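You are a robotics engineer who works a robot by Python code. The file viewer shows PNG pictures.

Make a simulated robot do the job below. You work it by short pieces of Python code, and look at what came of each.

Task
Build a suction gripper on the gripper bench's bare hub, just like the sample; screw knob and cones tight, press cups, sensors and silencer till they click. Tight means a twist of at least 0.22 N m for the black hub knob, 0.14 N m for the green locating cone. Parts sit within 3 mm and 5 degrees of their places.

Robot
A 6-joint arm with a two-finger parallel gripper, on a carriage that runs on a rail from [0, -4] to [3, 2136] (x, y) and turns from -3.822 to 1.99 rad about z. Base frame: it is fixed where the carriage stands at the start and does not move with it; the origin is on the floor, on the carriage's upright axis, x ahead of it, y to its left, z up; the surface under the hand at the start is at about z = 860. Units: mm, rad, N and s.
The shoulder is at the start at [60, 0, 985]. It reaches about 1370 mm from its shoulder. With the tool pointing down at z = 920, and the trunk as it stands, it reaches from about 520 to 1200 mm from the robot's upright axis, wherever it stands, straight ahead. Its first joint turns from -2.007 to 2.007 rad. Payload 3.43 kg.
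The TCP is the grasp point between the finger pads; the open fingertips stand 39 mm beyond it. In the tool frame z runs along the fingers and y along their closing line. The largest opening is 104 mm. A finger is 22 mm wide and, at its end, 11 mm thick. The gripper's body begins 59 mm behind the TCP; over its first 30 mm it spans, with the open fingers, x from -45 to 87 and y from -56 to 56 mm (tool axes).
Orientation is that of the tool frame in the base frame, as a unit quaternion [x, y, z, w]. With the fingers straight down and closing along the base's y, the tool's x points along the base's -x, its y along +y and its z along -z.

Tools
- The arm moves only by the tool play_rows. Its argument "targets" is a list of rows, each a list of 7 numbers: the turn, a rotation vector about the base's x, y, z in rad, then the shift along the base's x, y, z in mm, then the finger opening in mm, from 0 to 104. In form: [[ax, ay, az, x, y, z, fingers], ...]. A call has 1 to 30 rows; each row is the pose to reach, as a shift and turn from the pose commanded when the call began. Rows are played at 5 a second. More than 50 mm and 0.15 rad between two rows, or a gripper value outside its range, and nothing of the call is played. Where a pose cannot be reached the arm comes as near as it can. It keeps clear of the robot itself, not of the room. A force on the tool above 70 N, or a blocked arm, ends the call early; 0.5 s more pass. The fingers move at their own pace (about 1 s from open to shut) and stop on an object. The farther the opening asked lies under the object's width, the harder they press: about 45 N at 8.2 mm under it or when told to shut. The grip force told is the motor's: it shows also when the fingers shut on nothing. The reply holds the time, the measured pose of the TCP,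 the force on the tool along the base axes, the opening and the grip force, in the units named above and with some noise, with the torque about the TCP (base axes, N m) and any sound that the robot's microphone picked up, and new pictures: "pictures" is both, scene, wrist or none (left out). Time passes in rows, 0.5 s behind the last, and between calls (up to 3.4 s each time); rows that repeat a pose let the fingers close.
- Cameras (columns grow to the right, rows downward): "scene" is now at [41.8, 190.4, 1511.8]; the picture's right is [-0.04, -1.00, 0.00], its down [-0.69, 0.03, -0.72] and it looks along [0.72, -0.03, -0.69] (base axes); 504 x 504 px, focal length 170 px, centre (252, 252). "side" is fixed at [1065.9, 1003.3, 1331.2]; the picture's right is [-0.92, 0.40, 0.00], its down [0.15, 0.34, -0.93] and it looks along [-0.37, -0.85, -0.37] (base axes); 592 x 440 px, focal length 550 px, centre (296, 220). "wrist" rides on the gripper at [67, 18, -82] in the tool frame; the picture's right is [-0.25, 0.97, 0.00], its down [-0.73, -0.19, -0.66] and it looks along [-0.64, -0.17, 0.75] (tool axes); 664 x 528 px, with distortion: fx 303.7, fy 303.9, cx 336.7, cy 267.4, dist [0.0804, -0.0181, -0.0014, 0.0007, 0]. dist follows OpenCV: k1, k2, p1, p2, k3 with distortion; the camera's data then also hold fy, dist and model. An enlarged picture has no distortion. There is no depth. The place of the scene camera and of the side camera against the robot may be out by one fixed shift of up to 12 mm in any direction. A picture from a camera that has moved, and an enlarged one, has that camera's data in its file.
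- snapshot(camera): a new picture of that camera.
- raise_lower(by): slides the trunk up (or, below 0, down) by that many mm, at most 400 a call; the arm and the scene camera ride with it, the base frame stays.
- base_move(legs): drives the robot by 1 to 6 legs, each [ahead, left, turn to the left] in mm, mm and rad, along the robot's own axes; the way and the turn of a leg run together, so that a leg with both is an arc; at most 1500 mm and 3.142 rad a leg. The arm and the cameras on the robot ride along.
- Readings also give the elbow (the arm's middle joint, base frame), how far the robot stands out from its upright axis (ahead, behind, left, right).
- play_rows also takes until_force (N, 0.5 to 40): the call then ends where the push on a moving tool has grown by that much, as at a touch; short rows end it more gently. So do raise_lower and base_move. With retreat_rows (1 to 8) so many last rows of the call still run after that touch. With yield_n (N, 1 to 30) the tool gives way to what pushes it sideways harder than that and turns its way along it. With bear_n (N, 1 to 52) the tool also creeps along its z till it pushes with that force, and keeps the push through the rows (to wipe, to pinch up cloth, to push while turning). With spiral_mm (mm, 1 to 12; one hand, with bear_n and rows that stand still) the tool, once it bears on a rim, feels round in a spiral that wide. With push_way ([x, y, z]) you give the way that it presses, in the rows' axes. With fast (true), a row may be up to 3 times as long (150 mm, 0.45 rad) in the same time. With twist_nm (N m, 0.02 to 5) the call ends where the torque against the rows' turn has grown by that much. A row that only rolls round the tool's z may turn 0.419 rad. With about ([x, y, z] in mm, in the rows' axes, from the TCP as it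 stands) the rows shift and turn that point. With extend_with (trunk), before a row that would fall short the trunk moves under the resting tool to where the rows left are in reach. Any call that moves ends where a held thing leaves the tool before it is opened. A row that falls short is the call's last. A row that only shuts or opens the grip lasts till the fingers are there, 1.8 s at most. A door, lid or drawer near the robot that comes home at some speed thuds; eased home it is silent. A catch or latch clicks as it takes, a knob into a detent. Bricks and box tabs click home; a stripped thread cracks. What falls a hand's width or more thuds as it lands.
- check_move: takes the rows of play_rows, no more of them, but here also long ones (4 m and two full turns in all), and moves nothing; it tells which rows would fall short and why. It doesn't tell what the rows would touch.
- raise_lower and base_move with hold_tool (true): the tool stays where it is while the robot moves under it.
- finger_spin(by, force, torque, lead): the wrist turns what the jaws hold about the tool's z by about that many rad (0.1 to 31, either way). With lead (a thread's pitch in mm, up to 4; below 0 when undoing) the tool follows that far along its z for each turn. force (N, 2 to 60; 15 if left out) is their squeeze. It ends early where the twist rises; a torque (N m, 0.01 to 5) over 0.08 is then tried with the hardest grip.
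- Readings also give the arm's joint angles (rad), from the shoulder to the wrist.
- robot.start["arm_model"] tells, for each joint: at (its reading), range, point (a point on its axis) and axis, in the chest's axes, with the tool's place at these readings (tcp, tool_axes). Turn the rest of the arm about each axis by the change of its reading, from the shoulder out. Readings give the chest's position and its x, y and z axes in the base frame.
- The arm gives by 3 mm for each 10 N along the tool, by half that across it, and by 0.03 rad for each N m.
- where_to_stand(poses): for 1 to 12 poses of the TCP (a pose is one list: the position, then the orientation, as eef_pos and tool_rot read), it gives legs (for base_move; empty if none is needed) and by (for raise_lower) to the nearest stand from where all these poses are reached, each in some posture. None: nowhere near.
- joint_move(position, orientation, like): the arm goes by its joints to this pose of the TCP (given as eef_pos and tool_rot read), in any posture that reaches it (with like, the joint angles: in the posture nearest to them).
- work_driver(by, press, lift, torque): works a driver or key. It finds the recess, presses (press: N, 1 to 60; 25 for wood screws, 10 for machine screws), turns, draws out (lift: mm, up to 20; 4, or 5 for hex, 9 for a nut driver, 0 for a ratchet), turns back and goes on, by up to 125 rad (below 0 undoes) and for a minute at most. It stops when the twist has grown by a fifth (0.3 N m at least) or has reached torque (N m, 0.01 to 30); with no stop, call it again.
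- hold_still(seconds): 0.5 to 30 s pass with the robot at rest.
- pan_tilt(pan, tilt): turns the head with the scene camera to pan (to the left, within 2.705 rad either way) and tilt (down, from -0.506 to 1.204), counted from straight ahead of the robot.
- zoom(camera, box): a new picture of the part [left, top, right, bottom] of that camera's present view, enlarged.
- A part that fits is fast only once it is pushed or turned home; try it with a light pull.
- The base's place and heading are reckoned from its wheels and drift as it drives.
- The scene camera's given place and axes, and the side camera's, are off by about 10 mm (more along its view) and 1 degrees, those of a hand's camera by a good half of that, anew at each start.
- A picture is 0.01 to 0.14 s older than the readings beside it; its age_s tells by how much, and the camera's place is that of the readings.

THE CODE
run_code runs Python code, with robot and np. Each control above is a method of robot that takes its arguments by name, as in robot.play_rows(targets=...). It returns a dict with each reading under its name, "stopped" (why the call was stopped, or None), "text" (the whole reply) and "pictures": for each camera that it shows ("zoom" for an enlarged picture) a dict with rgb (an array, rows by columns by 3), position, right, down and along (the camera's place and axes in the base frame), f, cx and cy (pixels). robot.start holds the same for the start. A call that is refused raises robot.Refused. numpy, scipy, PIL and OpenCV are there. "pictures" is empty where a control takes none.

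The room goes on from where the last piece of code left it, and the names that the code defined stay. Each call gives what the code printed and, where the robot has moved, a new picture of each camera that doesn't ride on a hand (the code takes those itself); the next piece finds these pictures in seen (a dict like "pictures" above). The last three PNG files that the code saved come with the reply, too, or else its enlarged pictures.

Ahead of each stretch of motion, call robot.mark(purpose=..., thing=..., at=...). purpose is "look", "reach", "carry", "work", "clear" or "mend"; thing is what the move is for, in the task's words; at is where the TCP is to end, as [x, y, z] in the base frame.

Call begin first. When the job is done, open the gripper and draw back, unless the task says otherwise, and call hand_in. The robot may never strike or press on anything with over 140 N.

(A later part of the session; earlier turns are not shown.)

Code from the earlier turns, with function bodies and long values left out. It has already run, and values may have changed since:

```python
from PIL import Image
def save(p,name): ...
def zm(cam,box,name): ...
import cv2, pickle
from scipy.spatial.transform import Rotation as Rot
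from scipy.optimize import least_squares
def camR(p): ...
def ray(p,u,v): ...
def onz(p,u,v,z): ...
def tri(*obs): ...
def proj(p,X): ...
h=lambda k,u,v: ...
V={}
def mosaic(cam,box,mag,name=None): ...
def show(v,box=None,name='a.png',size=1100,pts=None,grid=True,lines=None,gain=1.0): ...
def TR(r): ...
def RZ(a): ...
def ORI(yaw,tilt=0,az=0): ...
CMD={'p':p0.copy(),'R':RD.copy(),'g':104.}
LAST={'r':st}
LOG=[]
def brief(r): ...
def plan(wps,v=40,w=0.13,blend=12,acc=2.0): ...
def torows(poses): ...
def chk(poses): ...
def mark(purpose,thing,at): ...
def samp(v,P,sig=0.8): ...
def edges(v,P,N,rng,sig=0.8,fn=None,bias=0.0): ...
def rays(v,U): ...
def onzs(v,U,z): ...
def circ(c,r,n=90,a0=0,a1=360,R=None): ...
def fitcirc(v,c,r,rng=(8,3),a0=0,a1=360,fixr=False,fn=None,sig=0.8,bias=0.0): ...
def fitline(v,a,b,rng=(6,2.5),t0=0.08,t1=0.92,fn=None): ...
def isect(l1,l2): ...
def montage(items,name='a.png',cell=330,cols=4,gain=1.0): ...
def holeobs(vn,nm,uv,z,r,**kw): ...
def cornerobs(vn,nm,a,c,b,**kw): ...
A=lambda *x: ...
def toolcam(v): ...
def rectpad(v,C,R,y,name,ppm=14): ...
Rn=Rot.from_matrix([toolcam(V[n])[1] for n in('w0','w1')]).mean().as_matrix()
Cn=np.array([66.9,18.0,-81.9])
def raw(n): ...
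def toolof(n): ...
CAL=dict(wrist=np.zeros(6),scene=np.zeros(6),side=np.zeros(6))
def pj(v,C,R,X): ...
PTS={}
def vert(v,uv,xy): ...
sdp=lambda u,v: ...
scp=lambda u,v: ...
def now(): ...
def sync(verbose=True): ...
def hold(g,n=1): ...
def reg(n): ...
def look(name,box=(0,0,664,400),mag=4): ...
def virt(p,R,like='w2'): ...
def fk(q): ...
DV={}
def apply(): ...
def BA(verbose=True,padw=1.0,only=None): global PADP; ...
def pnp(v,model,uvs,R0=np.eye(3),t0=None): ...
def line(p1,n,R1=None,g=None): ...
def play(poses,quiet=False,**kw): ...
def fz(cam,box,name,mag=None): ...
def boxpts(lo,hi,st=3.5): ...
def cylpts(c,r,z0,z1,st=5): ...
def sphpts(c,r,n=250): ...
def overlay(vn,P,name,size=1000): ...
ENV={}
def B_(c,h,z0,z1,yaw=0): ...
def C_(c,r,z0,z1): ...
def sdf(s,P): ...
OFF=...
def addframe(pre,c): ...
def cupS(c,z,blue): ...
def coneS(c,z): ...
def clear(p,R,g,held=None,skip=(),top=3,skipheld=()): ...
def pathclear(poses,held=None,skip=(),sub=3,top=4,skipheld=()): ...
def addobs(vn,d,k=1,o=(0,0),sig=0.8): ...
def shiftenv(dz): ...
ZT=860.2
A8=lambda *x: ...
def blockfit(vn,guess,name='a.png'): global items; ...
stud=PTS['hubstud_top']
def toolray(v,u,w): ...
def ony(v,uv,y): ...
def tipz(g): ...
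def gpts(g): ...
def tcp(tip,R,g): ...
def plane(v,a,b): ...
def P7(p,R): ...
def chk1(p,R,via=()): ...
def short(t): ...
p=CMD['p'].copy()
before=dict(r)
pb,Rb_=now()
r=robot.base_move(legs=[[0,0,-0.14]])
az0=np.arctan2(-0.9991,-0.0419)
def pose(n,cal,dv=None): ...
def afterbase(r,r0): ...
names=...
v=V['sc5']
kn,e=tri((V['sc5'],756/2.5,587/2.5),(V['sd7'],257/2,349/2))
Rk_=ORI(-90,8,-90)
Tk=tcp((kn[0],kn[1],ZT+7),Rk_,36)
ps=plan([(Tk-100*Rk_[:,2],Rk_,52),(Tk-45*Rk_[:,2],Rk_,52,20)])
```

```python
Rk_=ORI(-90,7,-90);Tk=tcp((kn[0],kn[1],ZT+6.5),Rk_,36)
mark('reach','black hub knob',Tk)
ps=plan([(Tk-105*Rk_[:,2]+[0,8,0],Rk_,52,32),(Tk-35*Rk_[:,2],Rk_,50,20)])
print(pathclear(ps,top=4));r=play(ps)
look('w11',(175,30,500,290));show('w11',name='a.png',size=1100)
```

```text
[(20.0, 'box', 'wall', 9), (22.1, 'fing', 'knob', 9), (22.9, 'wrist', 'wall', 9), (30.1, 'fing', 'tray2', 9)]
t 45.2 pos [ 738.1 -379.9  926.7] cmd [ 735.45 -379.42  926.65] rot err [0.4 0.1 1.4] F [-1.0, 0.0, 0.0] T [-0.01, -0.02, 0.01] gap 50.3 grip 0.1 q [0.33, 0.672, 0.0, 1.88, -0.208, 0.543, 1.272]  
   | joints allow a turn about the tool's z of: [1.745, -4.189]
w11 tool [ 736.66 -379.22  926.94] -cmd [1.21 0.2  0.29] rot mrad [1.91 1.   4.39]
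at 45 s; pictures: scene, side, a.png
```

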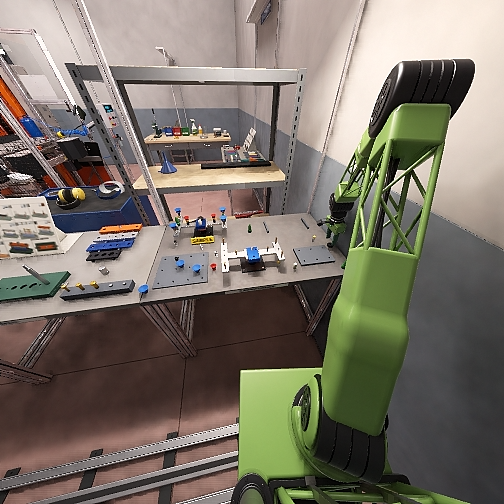

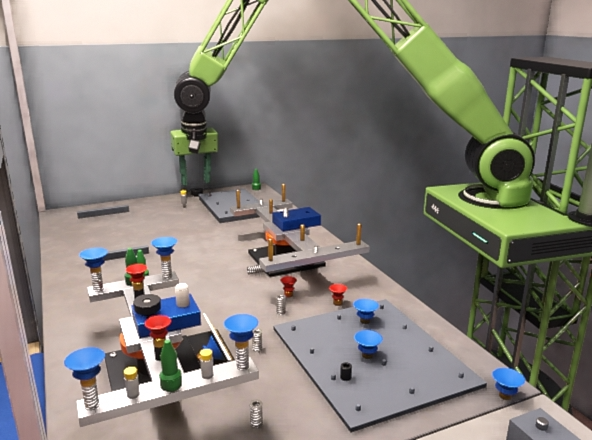

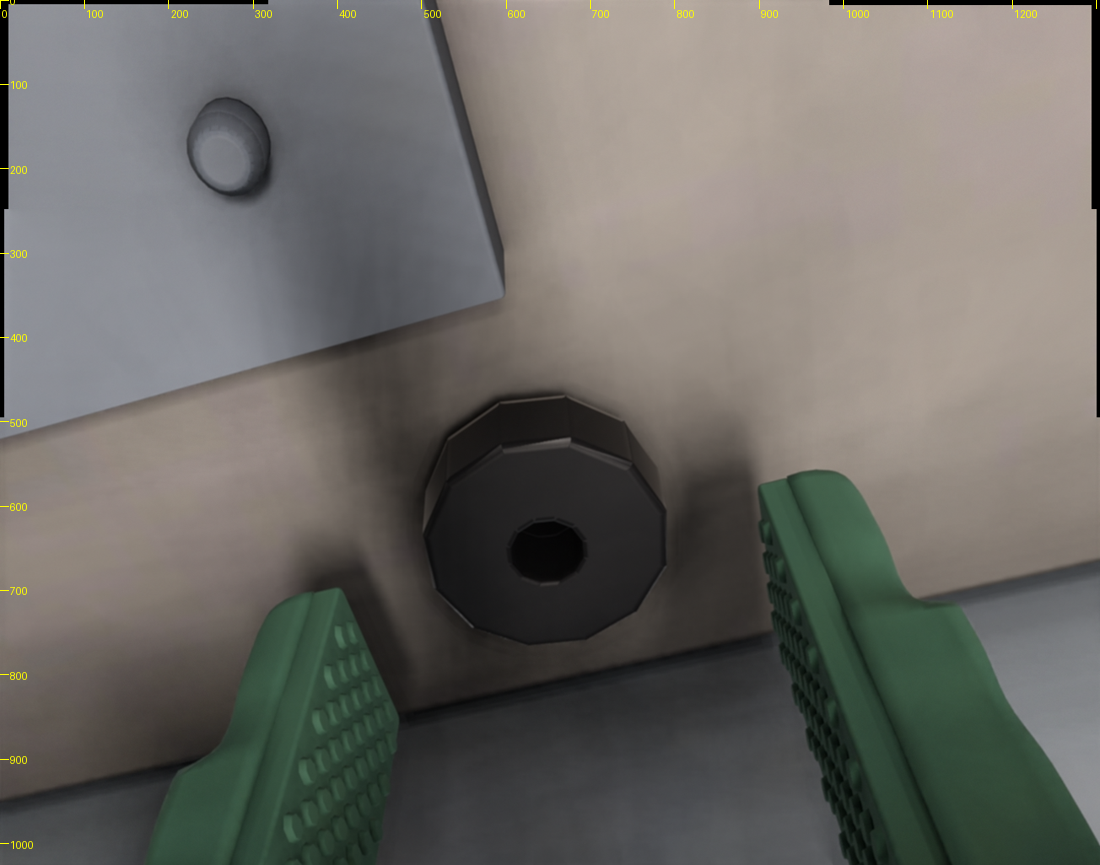

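```python
v=V['w11'];k=1100/v['rgb'].shape[1]
U=np.array([(503,447),(570,440),(632,465),(666,512),(666,565),(637,609),(586,638),(529,644),(474,627),(436,590),(425,538),(450,483)])/k
X=onzs(v,U,877.4);c=X.mean(0);print(c,np.linalg.norm(X-c,axis=1),np.degrees(np.arctan2(X[:,1]-c[1],X[:,0]-c[0]))%30)
o=fitcirc(v,c,4.7);print(o['c'],o['r'],o['mad'])
print(vert(v,np.array((565,396))/k,X[1]),vert(v,np.array((500,402))/k,X[0]))
print('tips',ony(v,np.array((342,589))/k,-25.6),ony(v,np.array((760,484))/k,25.6),tipz(50.3))
print(tri((v,*o['uv']),(V['sc5'],756/2.5,587/2.5),(V['sd7'],257/2,349/2)))
```

```text
[ 734.22 -387.63  877.4 ] [17.45 17.46 17.5  17.53 17.48 17.3  17.25 17.37 17.59 17.71 17.55 17.38] [5.52 6.17 5.59 5.69 6.06 6.93 5.7  5.92 5.74 6.81 6.98 5.26]
[ 734.04 -387.98  877.4 ] 5.201342098328105 0.3421533280139052
(np.float64(865.5323968677009), np.float64(0.0429122553358193)) (np.float64(865.3358509666671), np.float64(0.2773704657363197))
tips [ 10.41 -25.6   28.7 ] [13.01 25.6  24.2 ] 28.259999999999998
(array([ 734.92, -387.04,  877.71]), array([0.99, 0.55, 0.59]))
at 45 s; pictures: none, as the robot has not moved
```

```python
Rk_=ORI(-99,7,-99);Tk=tcp((734.6,-387.4,ZT+6.3),Rk_,35)
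ps=plan([(Tk-12*Rk_[:,2],Rk_,48,14),(Tk,Rk_,47,9)]);print(pathclear(ps,top=4))
r=play(ps)
if not r['stopped'] and np.linalg.norm(r['contact_force'])<6:
    r=play(hold(40)+hold(33)+hold(24))
look('w12',(215,80,465,330));show('w12',name='a.png',size=1000)
```

```text
[(2.6, 'fing', 'table', 4), (4.3, 'fing', 'knob', 3), (12.0, 'box', 'wall', 4), (16.6, 'fing', 'tray2', 3)]
t 46.6 pos [ 735.3 -386.6  891.8] cmd [ 735.08 -384.37  891.51] rot err [4.3 0.1 2.4] F [0.8, 0.3, -0.4] T [0.03, -0.01, 0.02] gap 47.6 grip 0.1 q [0.335, 0.717, 0.0, 1.883, -0.234, 0.513, 1.454]  
   | joints allow a turn about the tool's z of: [1.571, -4.363]
t 47.7 pos [ 735.4 -386.5  891.7] cmd [ 735.08 -384.37  891.51] rot err [4.4 0.  1.1] F [1.3, -0.5, 0.8] T [0.0, -0.02, -0.01] gap 36.2 grip 41.7 q [0.335, 0.717, 0.0, 1.883, -0.234, 0.513, 1.454]  
   | mean force: [-0.15, 0.1, -0.04]
   | joints allow a turn about the tool's z of: [1.571, -4.363]
w12 tool [ 734.81 -385.12  890.64] -cmd [-0.27 -0.75 -0.87] rot mrad [2.17 1.14 1.68]
at 48 s; pictures: scene, side, a.png
```

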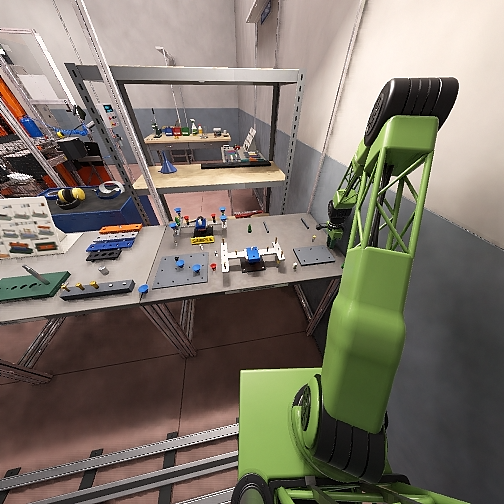

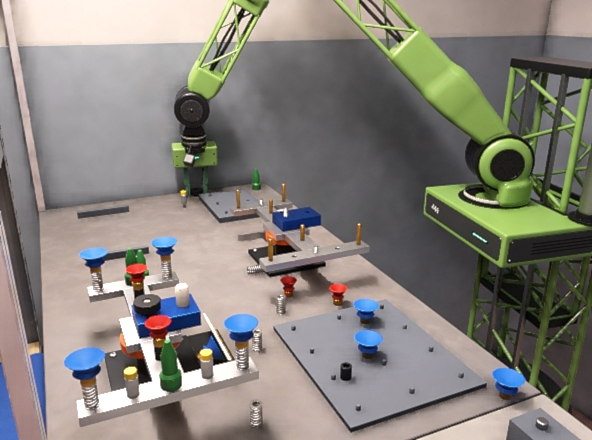

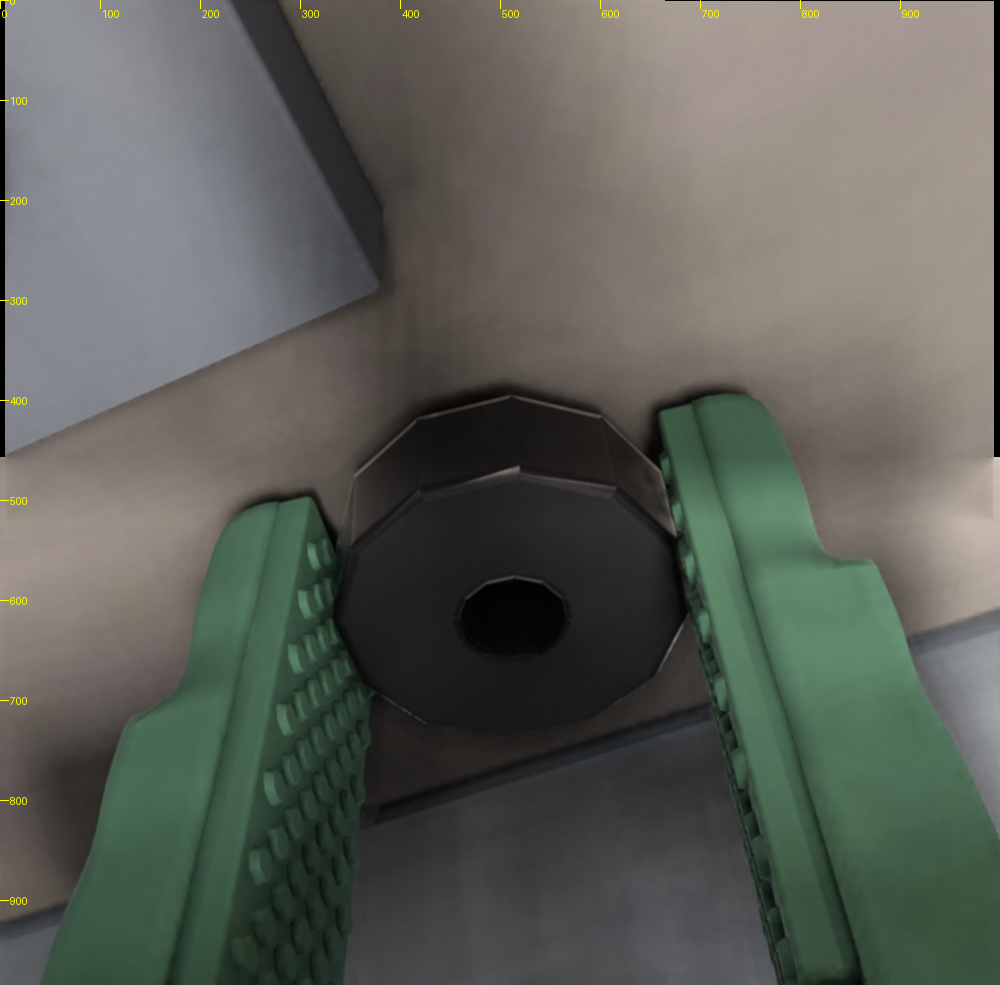

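```python
v=V['w12'];k=1000/v['rgb'].shape[1]
U=np.array([(422,493),(519,473),(614,493),(652,676),(586,719),(502,733),(427,722),(355,549)])/k
for z in(877.0,877.6):
    X=onzs(v,U,z);o=least_squares(lambda x:np.linalg.norm(X[:,:2]-x[:2],axis=1)-x[2],[734,-387,17]).x;print(z,o)
o=fitcirc(v,(734.5,-387.4,877.5),5.2);print(o['c'],o['r'],o['mad'])
p,R=toolof('w12');Nt=(np.array([o['c'][0],o['c'][1],ZT])-p)@R;print('knob foot centre in tool',Nt)
Nax=R.T@np.array([0,0,1.]);print(Nax)
HK=(np.r_[cylpts((0,0),18,5,17.5),cylpts((0,0),11,0,5)])@R+Nt
ENV.pop('knob',None)
yaw0=40
Rq=ORI(yaw0,7,yaw0);Tq=np.array([stud[0],stud[1],stud[2]])-Rq@Nt;print(Tq)
ps=plan([(Tk-25*Rk_[:,2],Rk_,24,14),(Tk+[-3,45,105],ORI(-88,7,-88),24,30),(Tq+[5,-60,40],ORI(15,7,15),24),(Tq+[0,0,26],Rq,24,25),(Tq+[0,0,7],Rq,24,10)],w=0.14)
print(pathclear(ps,HK,top=6))
cone_=[(np.array([*stud[:2],stud[2]-1])-ORI(a,7,a)@Nt,ORI(a,7,a),24) for a in np.arange(yaw0,-141,-30)]
print(len(ps),robot.check_move(targets=torows(ps[::2]+[ps[-1]]+cone_))['text'])
```

```text
877.0 [ 734.36 -387.71   17.21]
877.6 [ 734.54 -387.19   17.09]
[ 734.49 -387.68  877.5 ] 5.1480522853399036 0.5863257016946792
knob foot centre in tool [ 1.09  0.13 30.53]
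[-0.12 -0.   -0.99]
[ 673.8    79.29 1002.45]
[(1.7, 'held', 'table', 0), (8.0, 'fing', 'table', 0), (8.1, 'held', 'stud', 24), (12.1, 'box', 'wall', 0), (14.7, 'held', 'tray2', 1), (15.1, 'fing', 'stud', 24)]
25 every row is in reach
at 48 s; pictures: scene, side
```

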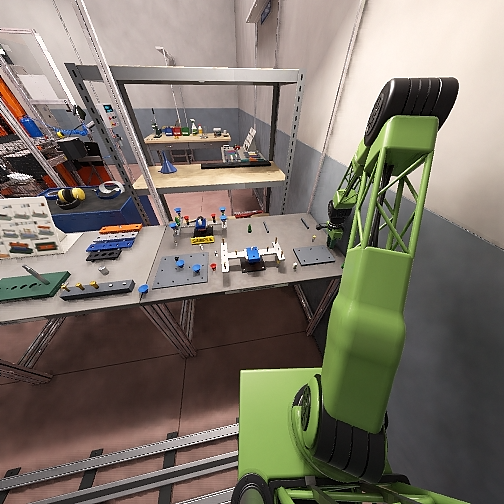

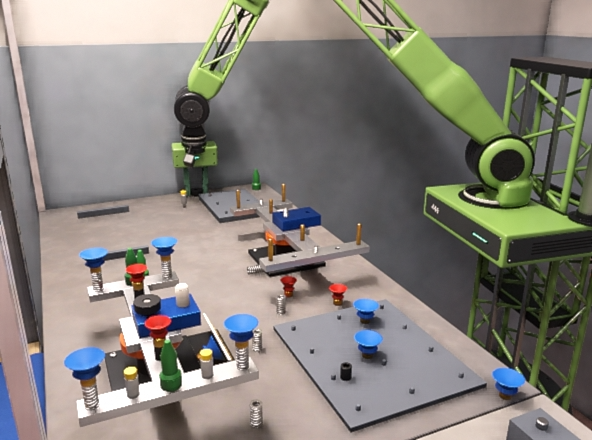

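```python
mark('carry','black hub knob',Tq)
r=play(ps)
look('w13',(215,80,465,330));v=V['w13']
p,R=toolof('w13');foot=p+R@Nt;print('foot',foot,'stud',stud)
show('w13',name='a.png',size=1000,pts=proj(v,np.array([PTS[n] for n in('M_RL','M_RR','M_pl1','M_pl4','M_pl3','M_pl2')]+[foot+R@Nax*17.4])))
fz('side',[262,188,312,225],'sd9');show('sd9',name='b.png',size=1184,pts=proj(V['sd9'],[foot,stud]))
fz('scene',[230,226,280,276],'sc6');show('sc6',name='c.png',size=900,pts=proj(V['sc6'],[foot,stud]))
```

```text
t 53.1 pos [ 673.6   79.5 1008.8] cmd [ 673.8    79.29 1009.45] rot err [-1.3  4.5 -0.6] F [0.1, -1.0, -0.3] T [0.0, -0.02, 0.0] gap 36.2 grip 41.6 q [-0.26, 0.426, 0.0, 2.183, 0.157, 0.438, -0.717]  
   | joints allow a turn about the tool's z of: [3.665, -2.269]
w13 tool [ 675.63   78.14 1008.59] -cmd [ 1.83 -1.14 -0.86] rot mrad [-2.64  2.51 -1.02]
foot [677.5   79.85 978.15] stud [675.74  81.08 972.02]
at 53 s; pictures: scene, side, a.png, b.png, c.png
```

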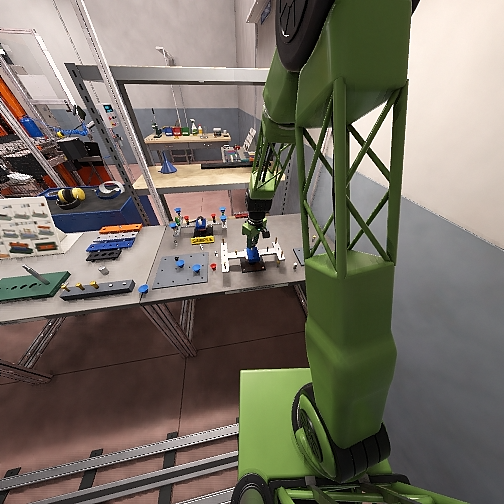

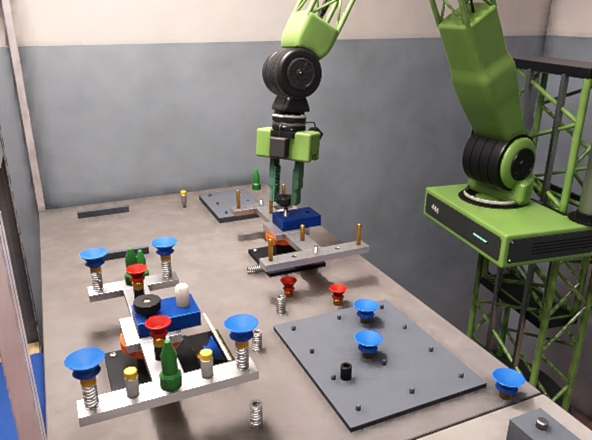

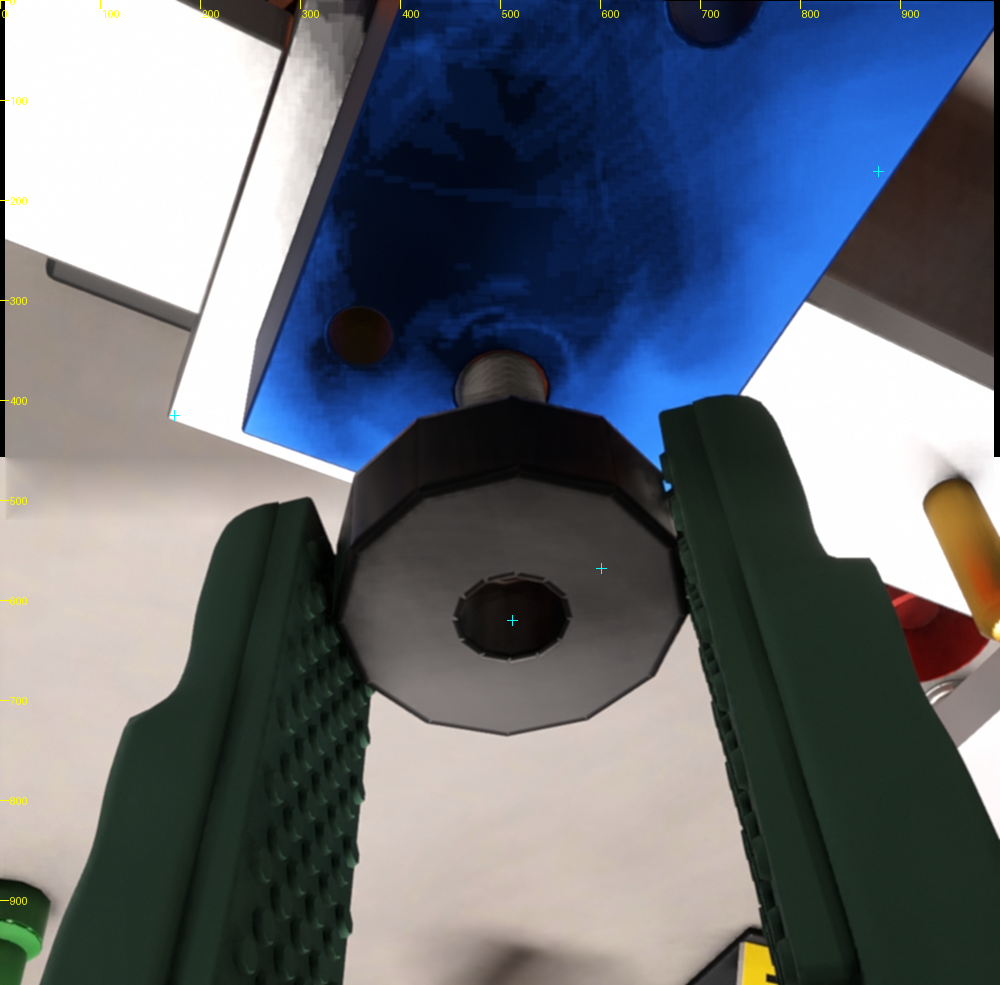

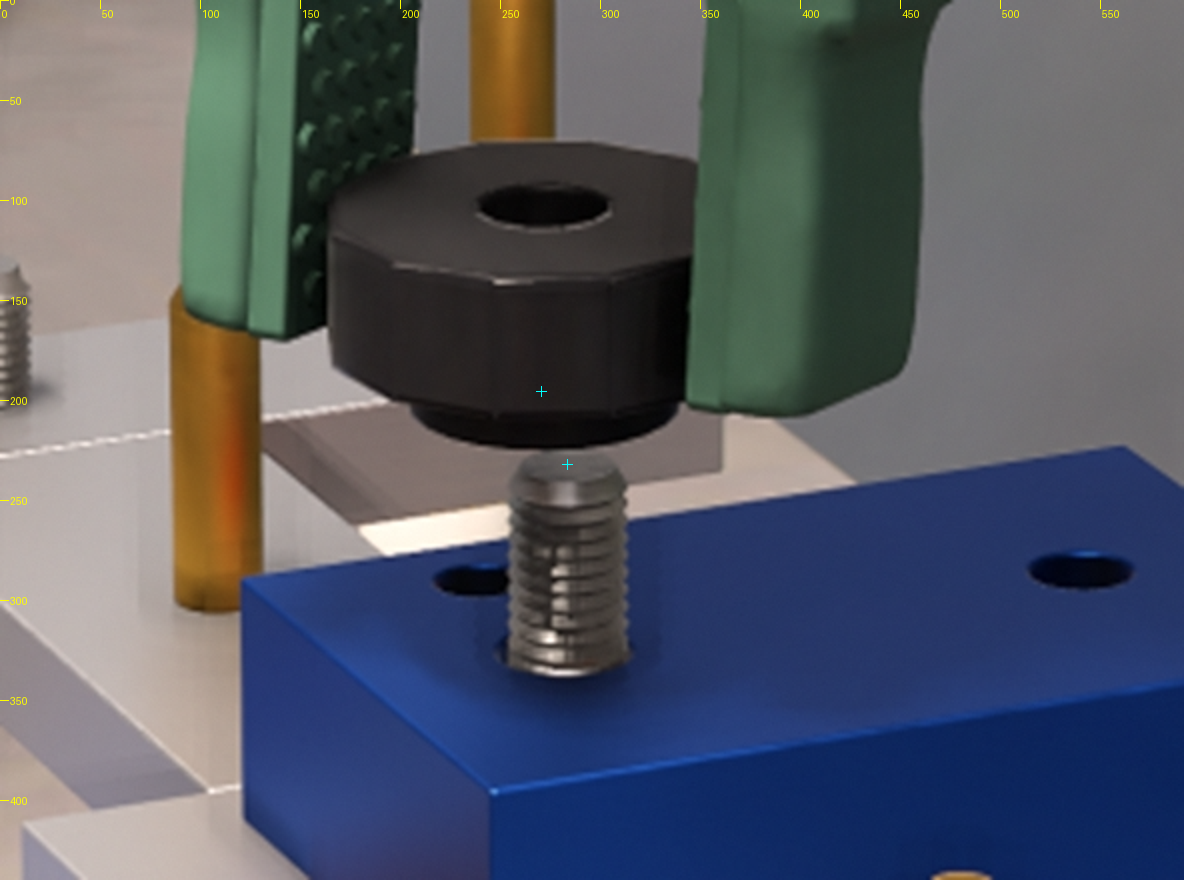

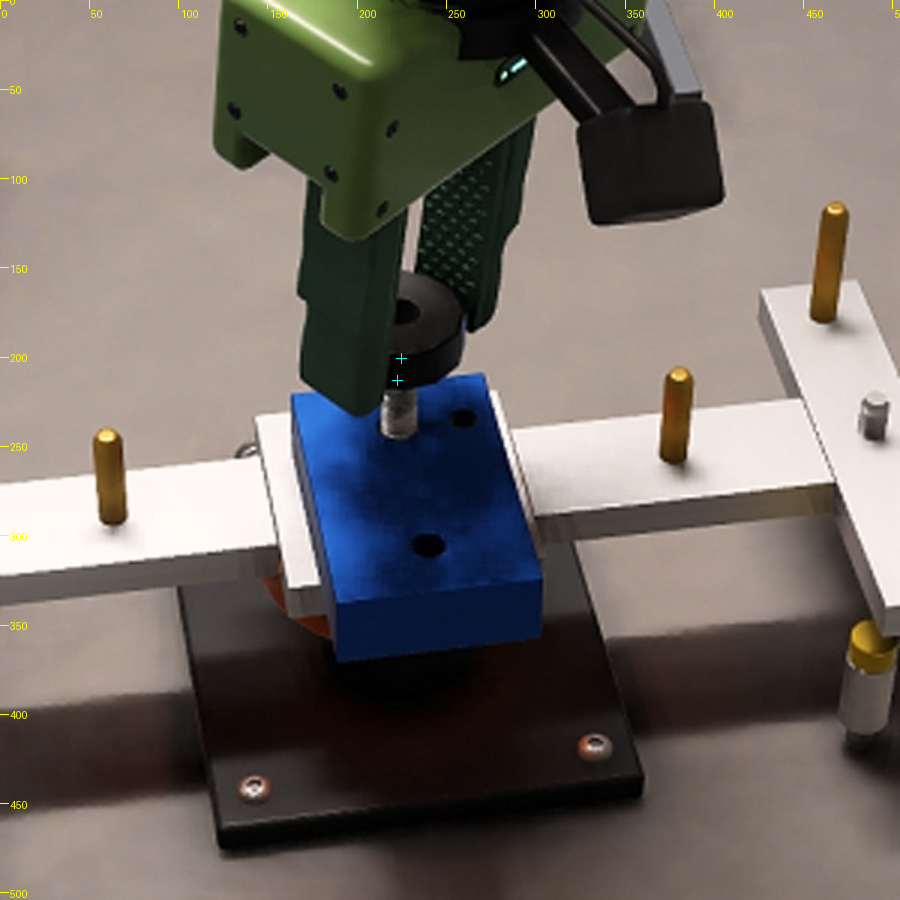

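```python
c=CMD['p'].copy()
r=play([(c+[-1.5,1.0,-1.5],CMD['R'],24),(c+[-1.5,1.0,-3.5],CMD['R'],24)])
p,R=now();print('foot',p+R@Nt,'err',p+R@Nt-stud)
fz('side',[262,188,312,225],'sd9');show('sd9',name='b.png',size=1184,pts=proj(V['sd9'],[p+R@Nt,stud]))
```

```text
t 53.7 pos [ 673.8   80.2 1003.8] cmd [ 672.3    80.29 1005.95] rot err [-1.3  4.5 -0.6] F [-0.3, 0.4, -0.2] T [0.0, 0.0, -0.01] gap 36.2 grip 41.4 q [-0.262, 0.429, 0.0, 2.189, 0.159, 0.429, -0.717]  
   | joints allow a turn about the tool's z of: [3.665, -2.269]
foot [676.69  83.14 973.91] err [0.95 2.06 1.89]
at 54 s; pictures: scene, side, b.png
```

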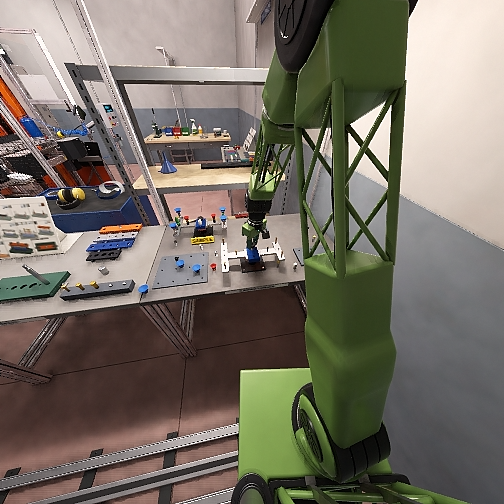

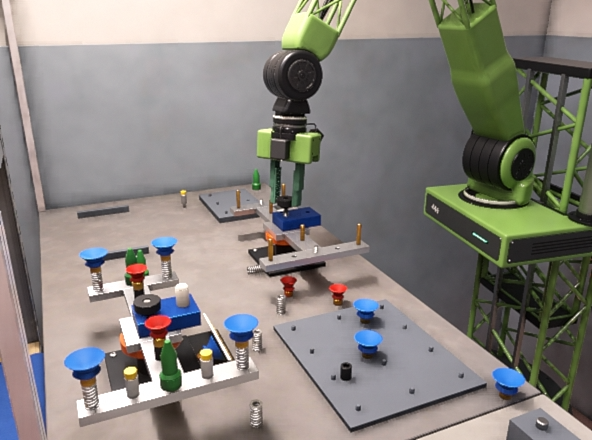

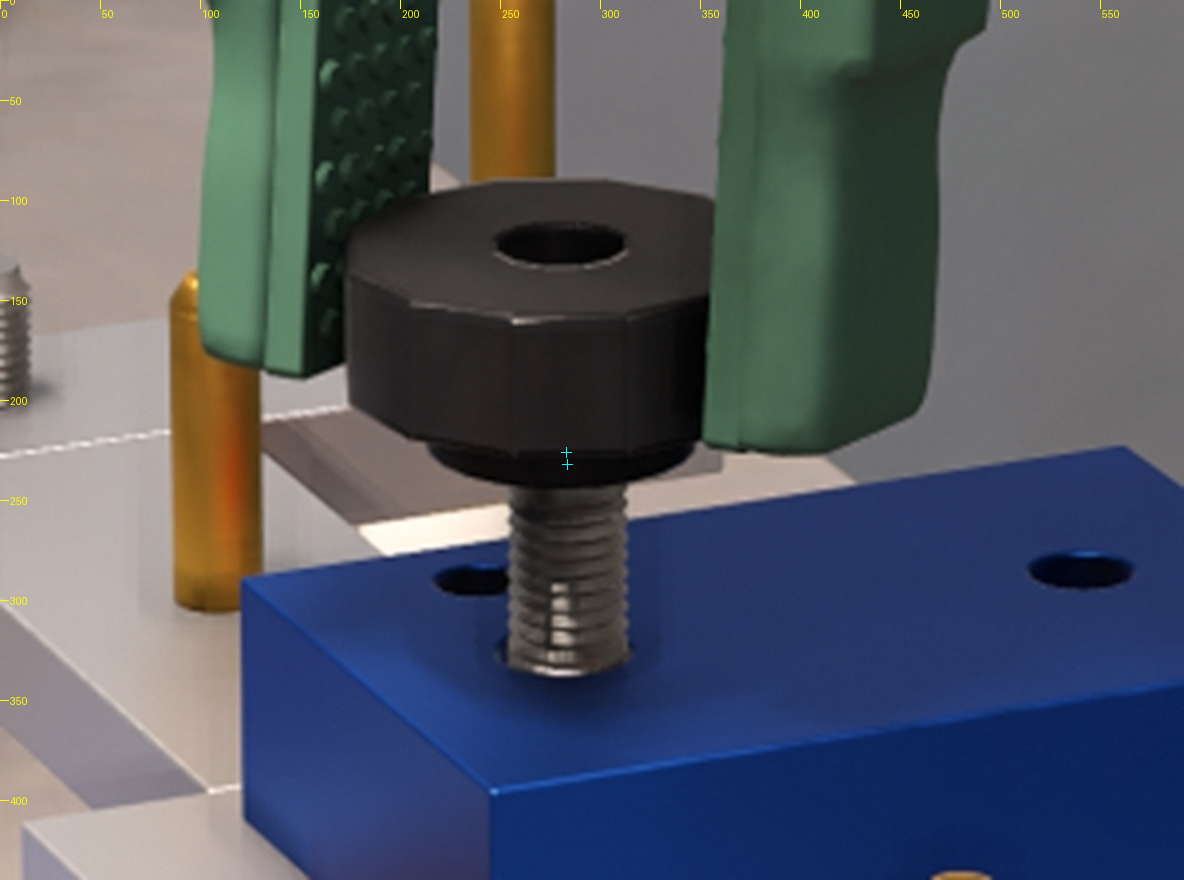

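```python
FC=np.array([676.1,81.4]);FYAW=-0.1;KC=np.array([675.9,81.2]);KYAW=0.2;ZK=955.5
def fo(k): return FC+RZ(FYAW)[:2,:2]@np.array(OFF[k] if isinstance(k,str) else k)
def poly(pl,z,c,yaw,closed=False,st=2.0):
    P=np.c_[np.array(pl,float)@RZ(yaw)[:2,:2].T+c,np.full(len(pl),z)];out=[]
    for a,b in zip(P,np.roll(P,-1,0)):
        n=int(np.linalg.norm(b-a)/st);t=(np.arange(n)[1:-1]+.5)/n;out.append((a+t[:,None]*(b-a),np.tile((b-a)/np.linalg.norm(b-a),(len(t),1))))
    return out if closed else out[:-1]
PINS={'A':(4,36),'B':(4,36),'C':(4,36),'D':(4,36),'RL':(4,26),'RR':(4,26)}
def modeledges(C):
    E=[];z=933.8
    E+=poly([(17.9,119.5),(99.6,119.5),(99.6,149.5),(-99.6,149.5),(-99.6,119.5),(-17.9,119.5),(-17.9,35)],z,FC,FYAW)
    E+=poly([(17.9,35),(17.9,119.5)],z,FC,FYAW)+poly([(17.9,-35),(17.9,-119.6),(66.3,-119.6),(66.3,-149.6),(-66.3,-149.6),(-66.3,-119.6),(-17.9,-119.6),(-17.9,-35)],z,FC,FYAW)
    for sx in(1,-1):E+=poly([(sx*18,34.8),(sx*34.8,34.8),(sx*34.8,-34.8),(sx*18,-34.8)],z,FC,FYAW)
    E+=poly([(18,26.8),(18,-26.8),(-63.8,-26.8),(-63.8,26.8)],ZK,KC,KYAW,True)
    for k,(r,hh) in PINS.items():
        c=fo(k);d=c-C[:2];d/=np.linalg.norm(d);n=np.array([-d[1],d[0]]);zs=np.arange(z+4,z+hh,1.5)
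        for sg in(1,-1):E.append((np.c_[np.tile(c+sg*r*n,(len(zs),1)),zs],np.tile([0,0,1.],(len(zs),1))))
    return np.concatenate([e[0] for e in E]),np.concatenate([e[1] for e in E])
def occluded(C,P,shapes,margin=0.0,start=3.0):
    L=np.linalg.norm(P-C,axis=1);D=(C-P)/L[:,None];t=np.full(len(P),start);hit=np.zeros(len(P),bool)
    for it in range(50):
        X=P+D*np.minimum(t,L-12)[:,None];d=np.min([sdf(s,X) for s in shapes],0)
        hit|=(d<margin-0.3);t+=np.maximum(d-margin,0.8)
        if (hit|(t>L)).all():break
    return hit
def handshapes(p,R,g,held=()):
    t=tipz(g);b=lambda c,h:('b',p+R@np.array(c,float),np.array(h,float),R)
    S=[b((0,0,-87),(24,56,28))]
    for sg in(1,-1):S+=[b((0,sg*(g/2+6),t-13),(11,6,14)),b((0,sg*(g/2+9),t-58),(11,9,32))]
    return S+[b(c,h) for c,h in held]
def locate(vn,held=(),name=None,extra=None,prior=1.0):
    v=V[vn];DV.pop(vn,None);reg(vn);p,R=toolof(vn);C=v['position'];P,T=modeledges(C)
    if extra is not None: P=np.r_[P,extra[0]];T=np.r_[T,extra[1]]
    U=proj(v,P);H,W=v['rgb'].shape[:2];ok=(((P-C)@camR(v))[:,2]>30)&(U[:,0]>25)&(U[:,0]<W-25)&(U[:,1]>25)&(U[:,1]<H-25);P,T=P[ok],T[ok]
    near=[s for k,ss in ENV.items() if k not in('table','wall') and not k.startswith('S_') for s in ss if s[1][2]>915]
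    ok=~occluded(C,P,near,-0.3)&~occluded(C,P,handshapes(p,R,v['r']['finger_gap'],held),2.5);P,T=P[ok],T[ok]
    dv=np.zeros(6);sg=np.array([prior]*3+[1.5]*3)
    for rng,fs in((18,5),(9,2),(4,1),(3,1)):
        Cc,Rc=pose(vn,CAL,dv);U=pj(v,Cc,Rc,P);Tn=pj(v,Cc,Rc,P+T)-U;N=np.c_[Tn[:,1],-Tn[:,0]];N/=np.linalg.norm(N,axis=1)[:,None]
        E,s=edges(v,U,N,rng,bias=0.5);w=np.clip(s/12,0,1)
        f=lambda x:np.r_[w*np.sum((pj(v,*pose(vn,CAL,x),P)-E)*N,1)/fs*0.5,x/sg*0.5]
        dv=least_squares(f,dv,loss='cauchy',f_scale=0.6).x
    DV[vn]=dv;C,Rc=pose(vn,CAL,dv);v['position']=C;v['right'],v['down'],v['along']=Rc.T.copy()
    res=np.sum((proj(v,P)-E)*N,1);good=(np.abs(res)<1.5)&(w>.3)
    print(vn,'located: n',len(P),'good',good.sum(),'dv',dv,'mad',round(np.median(np.abs(res)),2))
    if name:
        im=v['rgb'].copy()
        for (u,q),g in zip(proj(v,P),good):cv2.circle(im,(int(u),int(q)),2,(0,255,255) if g else (255,0,255),-1)
        Image.fromarray(im).resize((900,int(900*H/W))).save(name)
    return p+dv[:3],Rot.from_rotvec(dv[3:]/1000).as_matrix()@R
for k in 'ABCD':ENV['stem'+k]=[C_(fo(k),4,933.8,974.2)]
ENV['frame']=[B_(FC,(34.8,34.8),922,933.6),B_(FC,(17.9,135),922,933.6),B_(fo('stL'),(99.6,15),922,933.6),B_(fo('stR'),(66.3,15),922,933.6)]
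look('w14',(90,0,600,330),3)
p,R=locate('w14',[(Nt+Nax*10,(19,19,10))],'a.png');print('foot err',p+R@Nt-stud)
p,R=locate('w13',[(Nt+Nax*10,(19,19,10))]);print('w13 foot err',p+R@Nt-stud)
```

```text
w14 tool [ 674.83   81.37 1004.35] -cmd [ 2.53  1.08 -1.6 ] rot mrad [-0.89  2.53  1.8 ]
w14 located: n 287 good 236 dv [-1.1  -0.89  1.51 -6.41  2.12 -0.41] mad 0.69
foot err [-0.21  0.97  3.39]
w13 located: n 73 good 68 dv [ -1.42   1.61   1.17 -16.62   0.64   0.33] mad 0.21
w13 foot err [ 0.31 -0.12  7.28]
at 54 s; pictures: a.png
```

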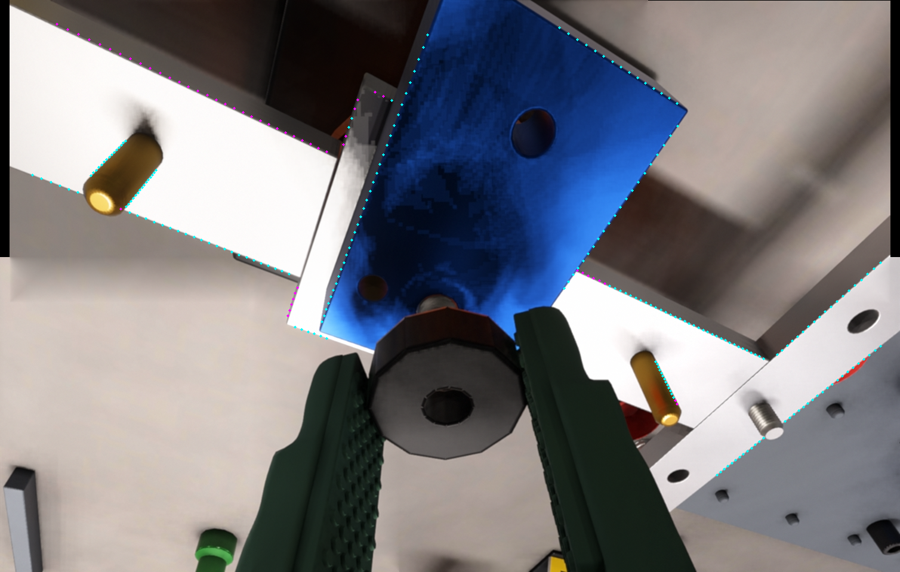

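```python
def locate(vn,held=(),name=None,extra=None,prior=1.0,useblock=True):
    v=V[vn];DV.pop(vn,None);reg(vn);p,R=toolof(vn);C=v['position'];P,T=modeledges(C)
    if not useblock: m=np.abs(P[:,2]-ZK)>1e-6;P,T=P[m],T[m]
    if extra is not None: P=np.r_[P,extra[0]];T=np.r_[T,extra[1]]
    U=proj(v,P);H,W=v['rgb'].shape[:2];ok=(((P-C)@camR(v))[:,2]>30)&(U[:,0]>25)&(U[:,0]<W-25)&(U[:,1]>25)&(U[:,1]<H-25);P,T=P[ok],T[ok]
    near=[s for k,ss in ENV.items() if k not in('table','wall') and not k.startswith('S_') for s in ss if s[1][2]>915]
    ok=~occluded(C,P,near,-0.3)&~occluded(C,P,handshapes(p,R,v['r']['finger_gap'],held),2.5);P,T=P[ok],T[ok]
    dv=np.zeros(6);sg=np.array([prior]*3+[1.3]*3);k=v['f']/1214
    for rng,fs in((18*k,6*k),(10*k,3*k),(5*k,1.5*k),(4*k,1.5*k)):
        Cc,Rc=pose(vn,CAL,dv);U=pj(v,Cc,Rc,P);Tn=pj(v,Cc,Rc,P+T)-U;N=np.c_[Tn[:,1],-Tn[:,0]];N/=np.linalg.norm(N,axis=1)[:,None]
        E,s=edges(v,U,N,rng,bias=0.5);w0=np.clip(s/12,0,1)
        res=lambda x:np.sum((pj(v,*pose(vn,CAL,x),P)-E)*N,1)
        for it in range(5):
            w=w0/np.sqrt(1+(res(dv)/fs)**2)
            o=least_squares(lambda x:np.r_[w*res(x)/(5*k),x/sg],dv);dv=o.x
    DV[vn]=dv;C,Rc=pose(vn,CAL,dv);v['position']=C;v['right'],v['down'],v['along']=Rc.T.copy()
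    rr=res(dv);good=(np.abs(rr)<2*k)&(w0>.3);sd=np.sqrt(np.diag(np.linalg.inv(o.jac.T@o.jac)))
    pp=p+dv[:3];print(vn,'located: n',len(P),'good',good.sum(),'dv',dv,'+-',sd[:3],'mad',round(np.median(np.abs(rr)),2),'true-cmd',pp-CMD['p'])
    if name:
        im=v['rgb'].copy()
        for (u,q),g in zip(proj(v,P),good):cv2.circle(im,(int(u),int(q)),2,(0,255,255) if g else (255,0,255),-1)
        Image.fromarray(im).resize((900,int(900*H/W))).save(name)
    return pp,Rot.from_rotvec(dv[3:]/1000).as_matrix()@R
for ub_ in(True,False):
    p,R=locate('w14',[(Nt+Nax*10,(19,19,10))],useblock=ub_);print('foot err',p+R@Nt-stud)
v=V['w14'];print('block holes',[fitcirc(v,(*KC+RZ(KYAW)[:2,:2]@np.array(o),ZK),r)['c'] for o,r in(((-47,0),4.5),((0,-18),3.7))])
print(tri((V['sd9'],561/2,244/2),(v,*proj(v,p+R@(Nt+Nax*17.4))[0])))
```

```text
w14 located: n 287 good 217 dv [-1.15 -1.11  0.66 -0.89  0.4  -0.78] +- [0.1  0.08 0.17] mad 0.59 true-cmd [ 1.38 -0.03 -0.93]
foot err [-0.21  0.92  2.56]
w14 located: n 217 good 168 dv [-1.18 -1.27  0.64 -0.25  0.18 -0.16] +- [0.13 0.13 0.19] mad 0.47 true-cmd [ 1.35 -0.19 -0.96]
foot err [-0.24  0.78  2.53]
block holes [array([628.95,  80.83, 955.5 ]), array([675.73,  62.98, 955.5 ])]
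(array([676.41,  82.06, 991.26]), array([0.29, 0.29]))
at 54 s; pictures: none, as the robot has not moved
```

```python
c=CMD['p']+np.array([-0.2,-0.8,0])
r=play([(c+[0,0,-d],CMD['R'],24) for d in(1,2.5,4,5.5,7,8.5,10)],until_force=6)
p,R=now();print('foot',p+R@Nt-stud)
fz('side',[262,188,312,225],'sd9');show('sd9',name='b.png',size=900,pts=proj(V['sd9'],[stud]))
```

```text
t 55.6 pos [673.3  78.7 995.5] cmd [672.1   79.49 995.95] rot err [-1.3  4.5 -0.6] F [0.1, 0.1, 0.2] T [0.01, 0.02, -0.02] gap 36.2 grip 41.6 q [-0.26, 0.44, 0.0, 2.199, 0.168, 0.408, -0.728]  
   | joints allow a turn about the tool's z of: [3.665, -2.269]
foot [-0.66 -0.66 -7.16]
at 56 s; pictures: scene, side, b.png
```

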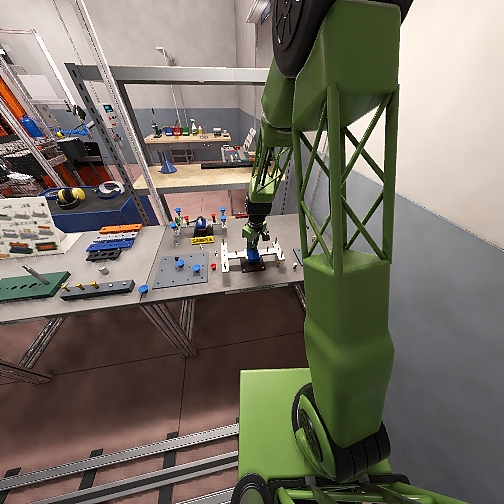

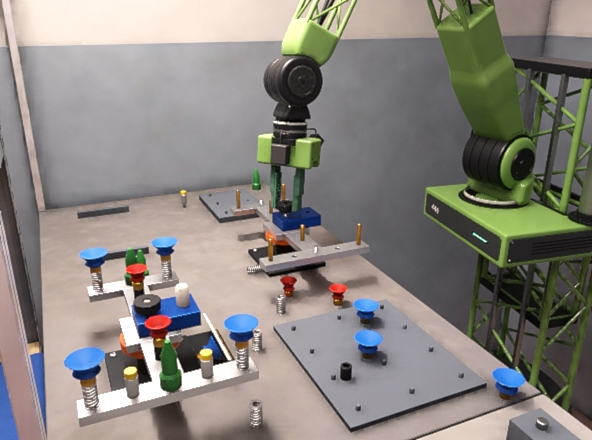

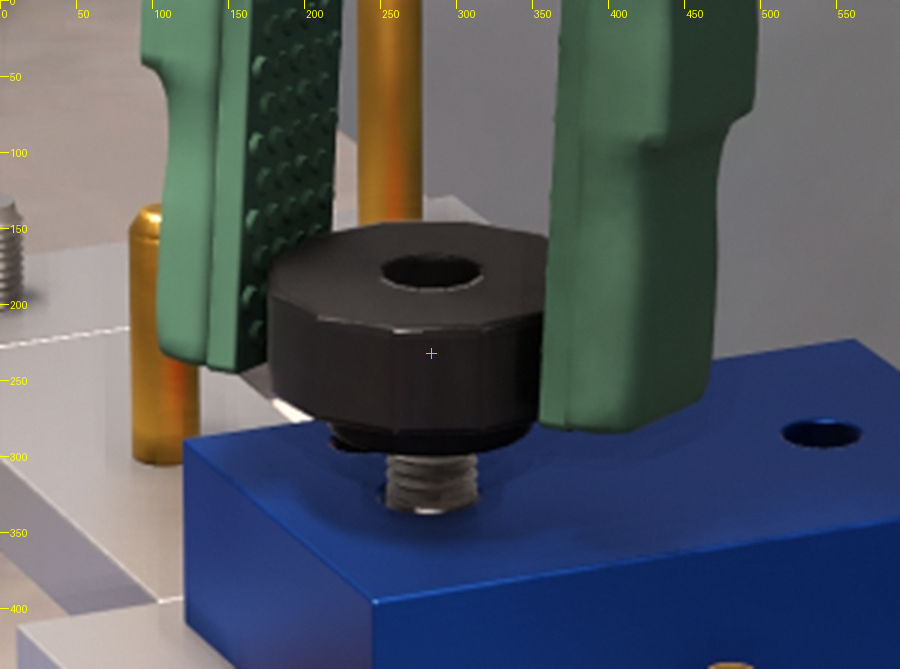

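```python
c=CMD['p'].copy()
r=play([(c+[0,0,-d],CMD['R'],24) for d in(1.5,3,4.5,6,7.5,9,10.5,12)],until_force=5)
p,R=now();print('foot',p+R@Nt-stud)
fz('side',[262,188,312,225],'sd9');show('sd9',name='b.png',size=900,pts=proj(V['sd9'],[stud]))
```

```text
t 56.9 pos [671.8  79.6 993.8] cmd [672.1   79.49 993.8 ] rot err [ 0.5  5.2 -0.5] F [0.3, -1.3, -0.2] T [0.02, 0.05, 0.0] gap 36.2 grip 41.6 q [-0.26, 0.443, 0.0, 2.201, 0.173, 0.405, -0.733] STOP stopped in row 4: the force on the tool changed by as much as was asked; the commanded pose now lies on the row's line, as far along as the tool got
   | joints allow a turn about the tool's z of: [3.665, -2.269]
   | stopped in row 4: the force on the tool changed by as much as was asked; the commanded pose now lies on the row's line, as far along as the tool got
foot [-0.96  1.15 -9.32]
at 57 s; pictures: scene, side, b.png
```

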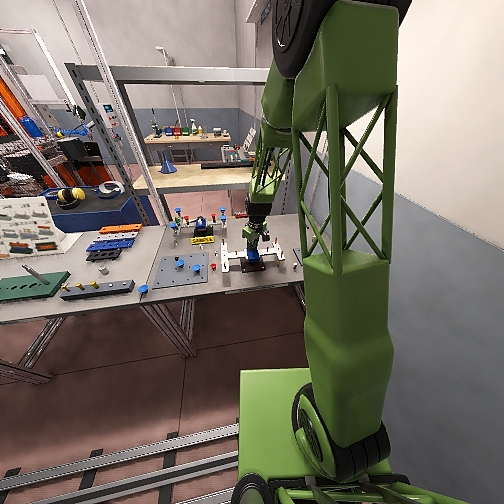

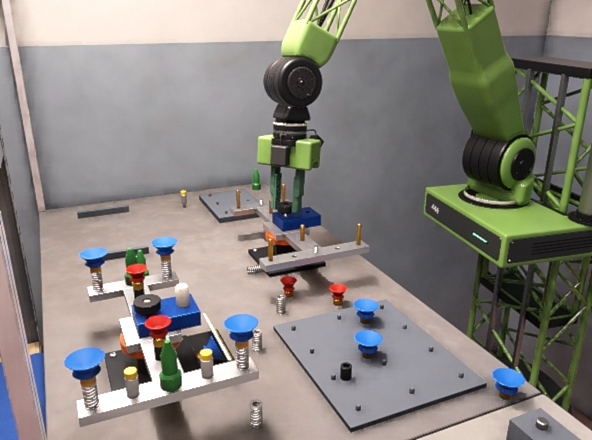

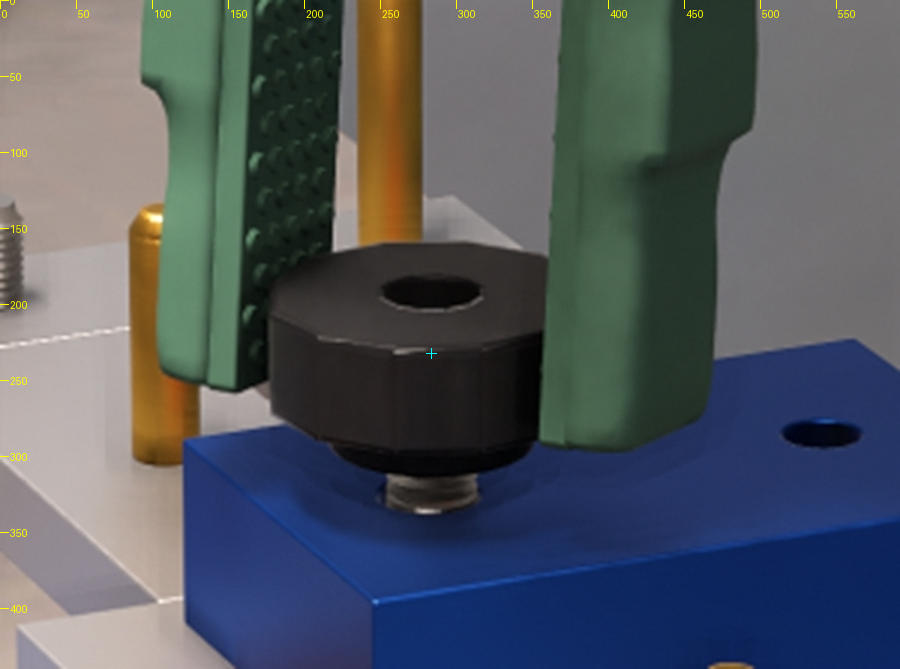

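```python
foot=CMD['p']+CMD['R']@Nt;print(foot)
Ru=ORI(40);Tu=np.array([foot[0],foot[1],foot[2]+6+tipz(36)])
mark('work','black hub knob',Tu-[0,0,7])
play(hold(45),quiet=True)
r=play(line(Tu,2,Ru))
r=robot.finger_spin(by=31,force=15,torque=0.32,lead=1.5);LAST['r']=r;LOG.append({k:v for k,v in r.items() if k!='pictures'});brief(r)
fz('side',[262,188,312,225],'sd9');show('sd9',name='b.png',size=900,pts=proj(V['sd9'],[stud]))
```

```text
[674.04  81.28 963.36]
t 58.4 pos [674.3  80.8 993.1] cmd [674.04  81.28 994.76] rot err [ 1.9  0.7 -4. ] F [0.1, 0.4, 0.5] T [-0.01, 0.01, -0.01] gap 45.1 grip 0.1 q [-0.284, 0.463, 0.0, 2.15, 0.005, 0.529, -0.557]  
   | joints allow a turn about the tool's z of: [3.491, -2.443]
t 117.7 pos [675.7  82.3 985.3] cmd [674.04  81.28 994.76] rot err [  -1.1    2.9 3133.1] F [0.1, 0.6, 0.7] T [0.01, 0.0, 0.04] gap 53.4 grip 0.0 q [-0.286, 0.473, 0.0, 2.154, -0.002, 0.515, 2.599]  
   | mean force: [-0.1, -0.19, -0.16]
   | fingers rolled: 18.85
   | strokes: 7
at 118 s; pictures: scene, side, b.png
```

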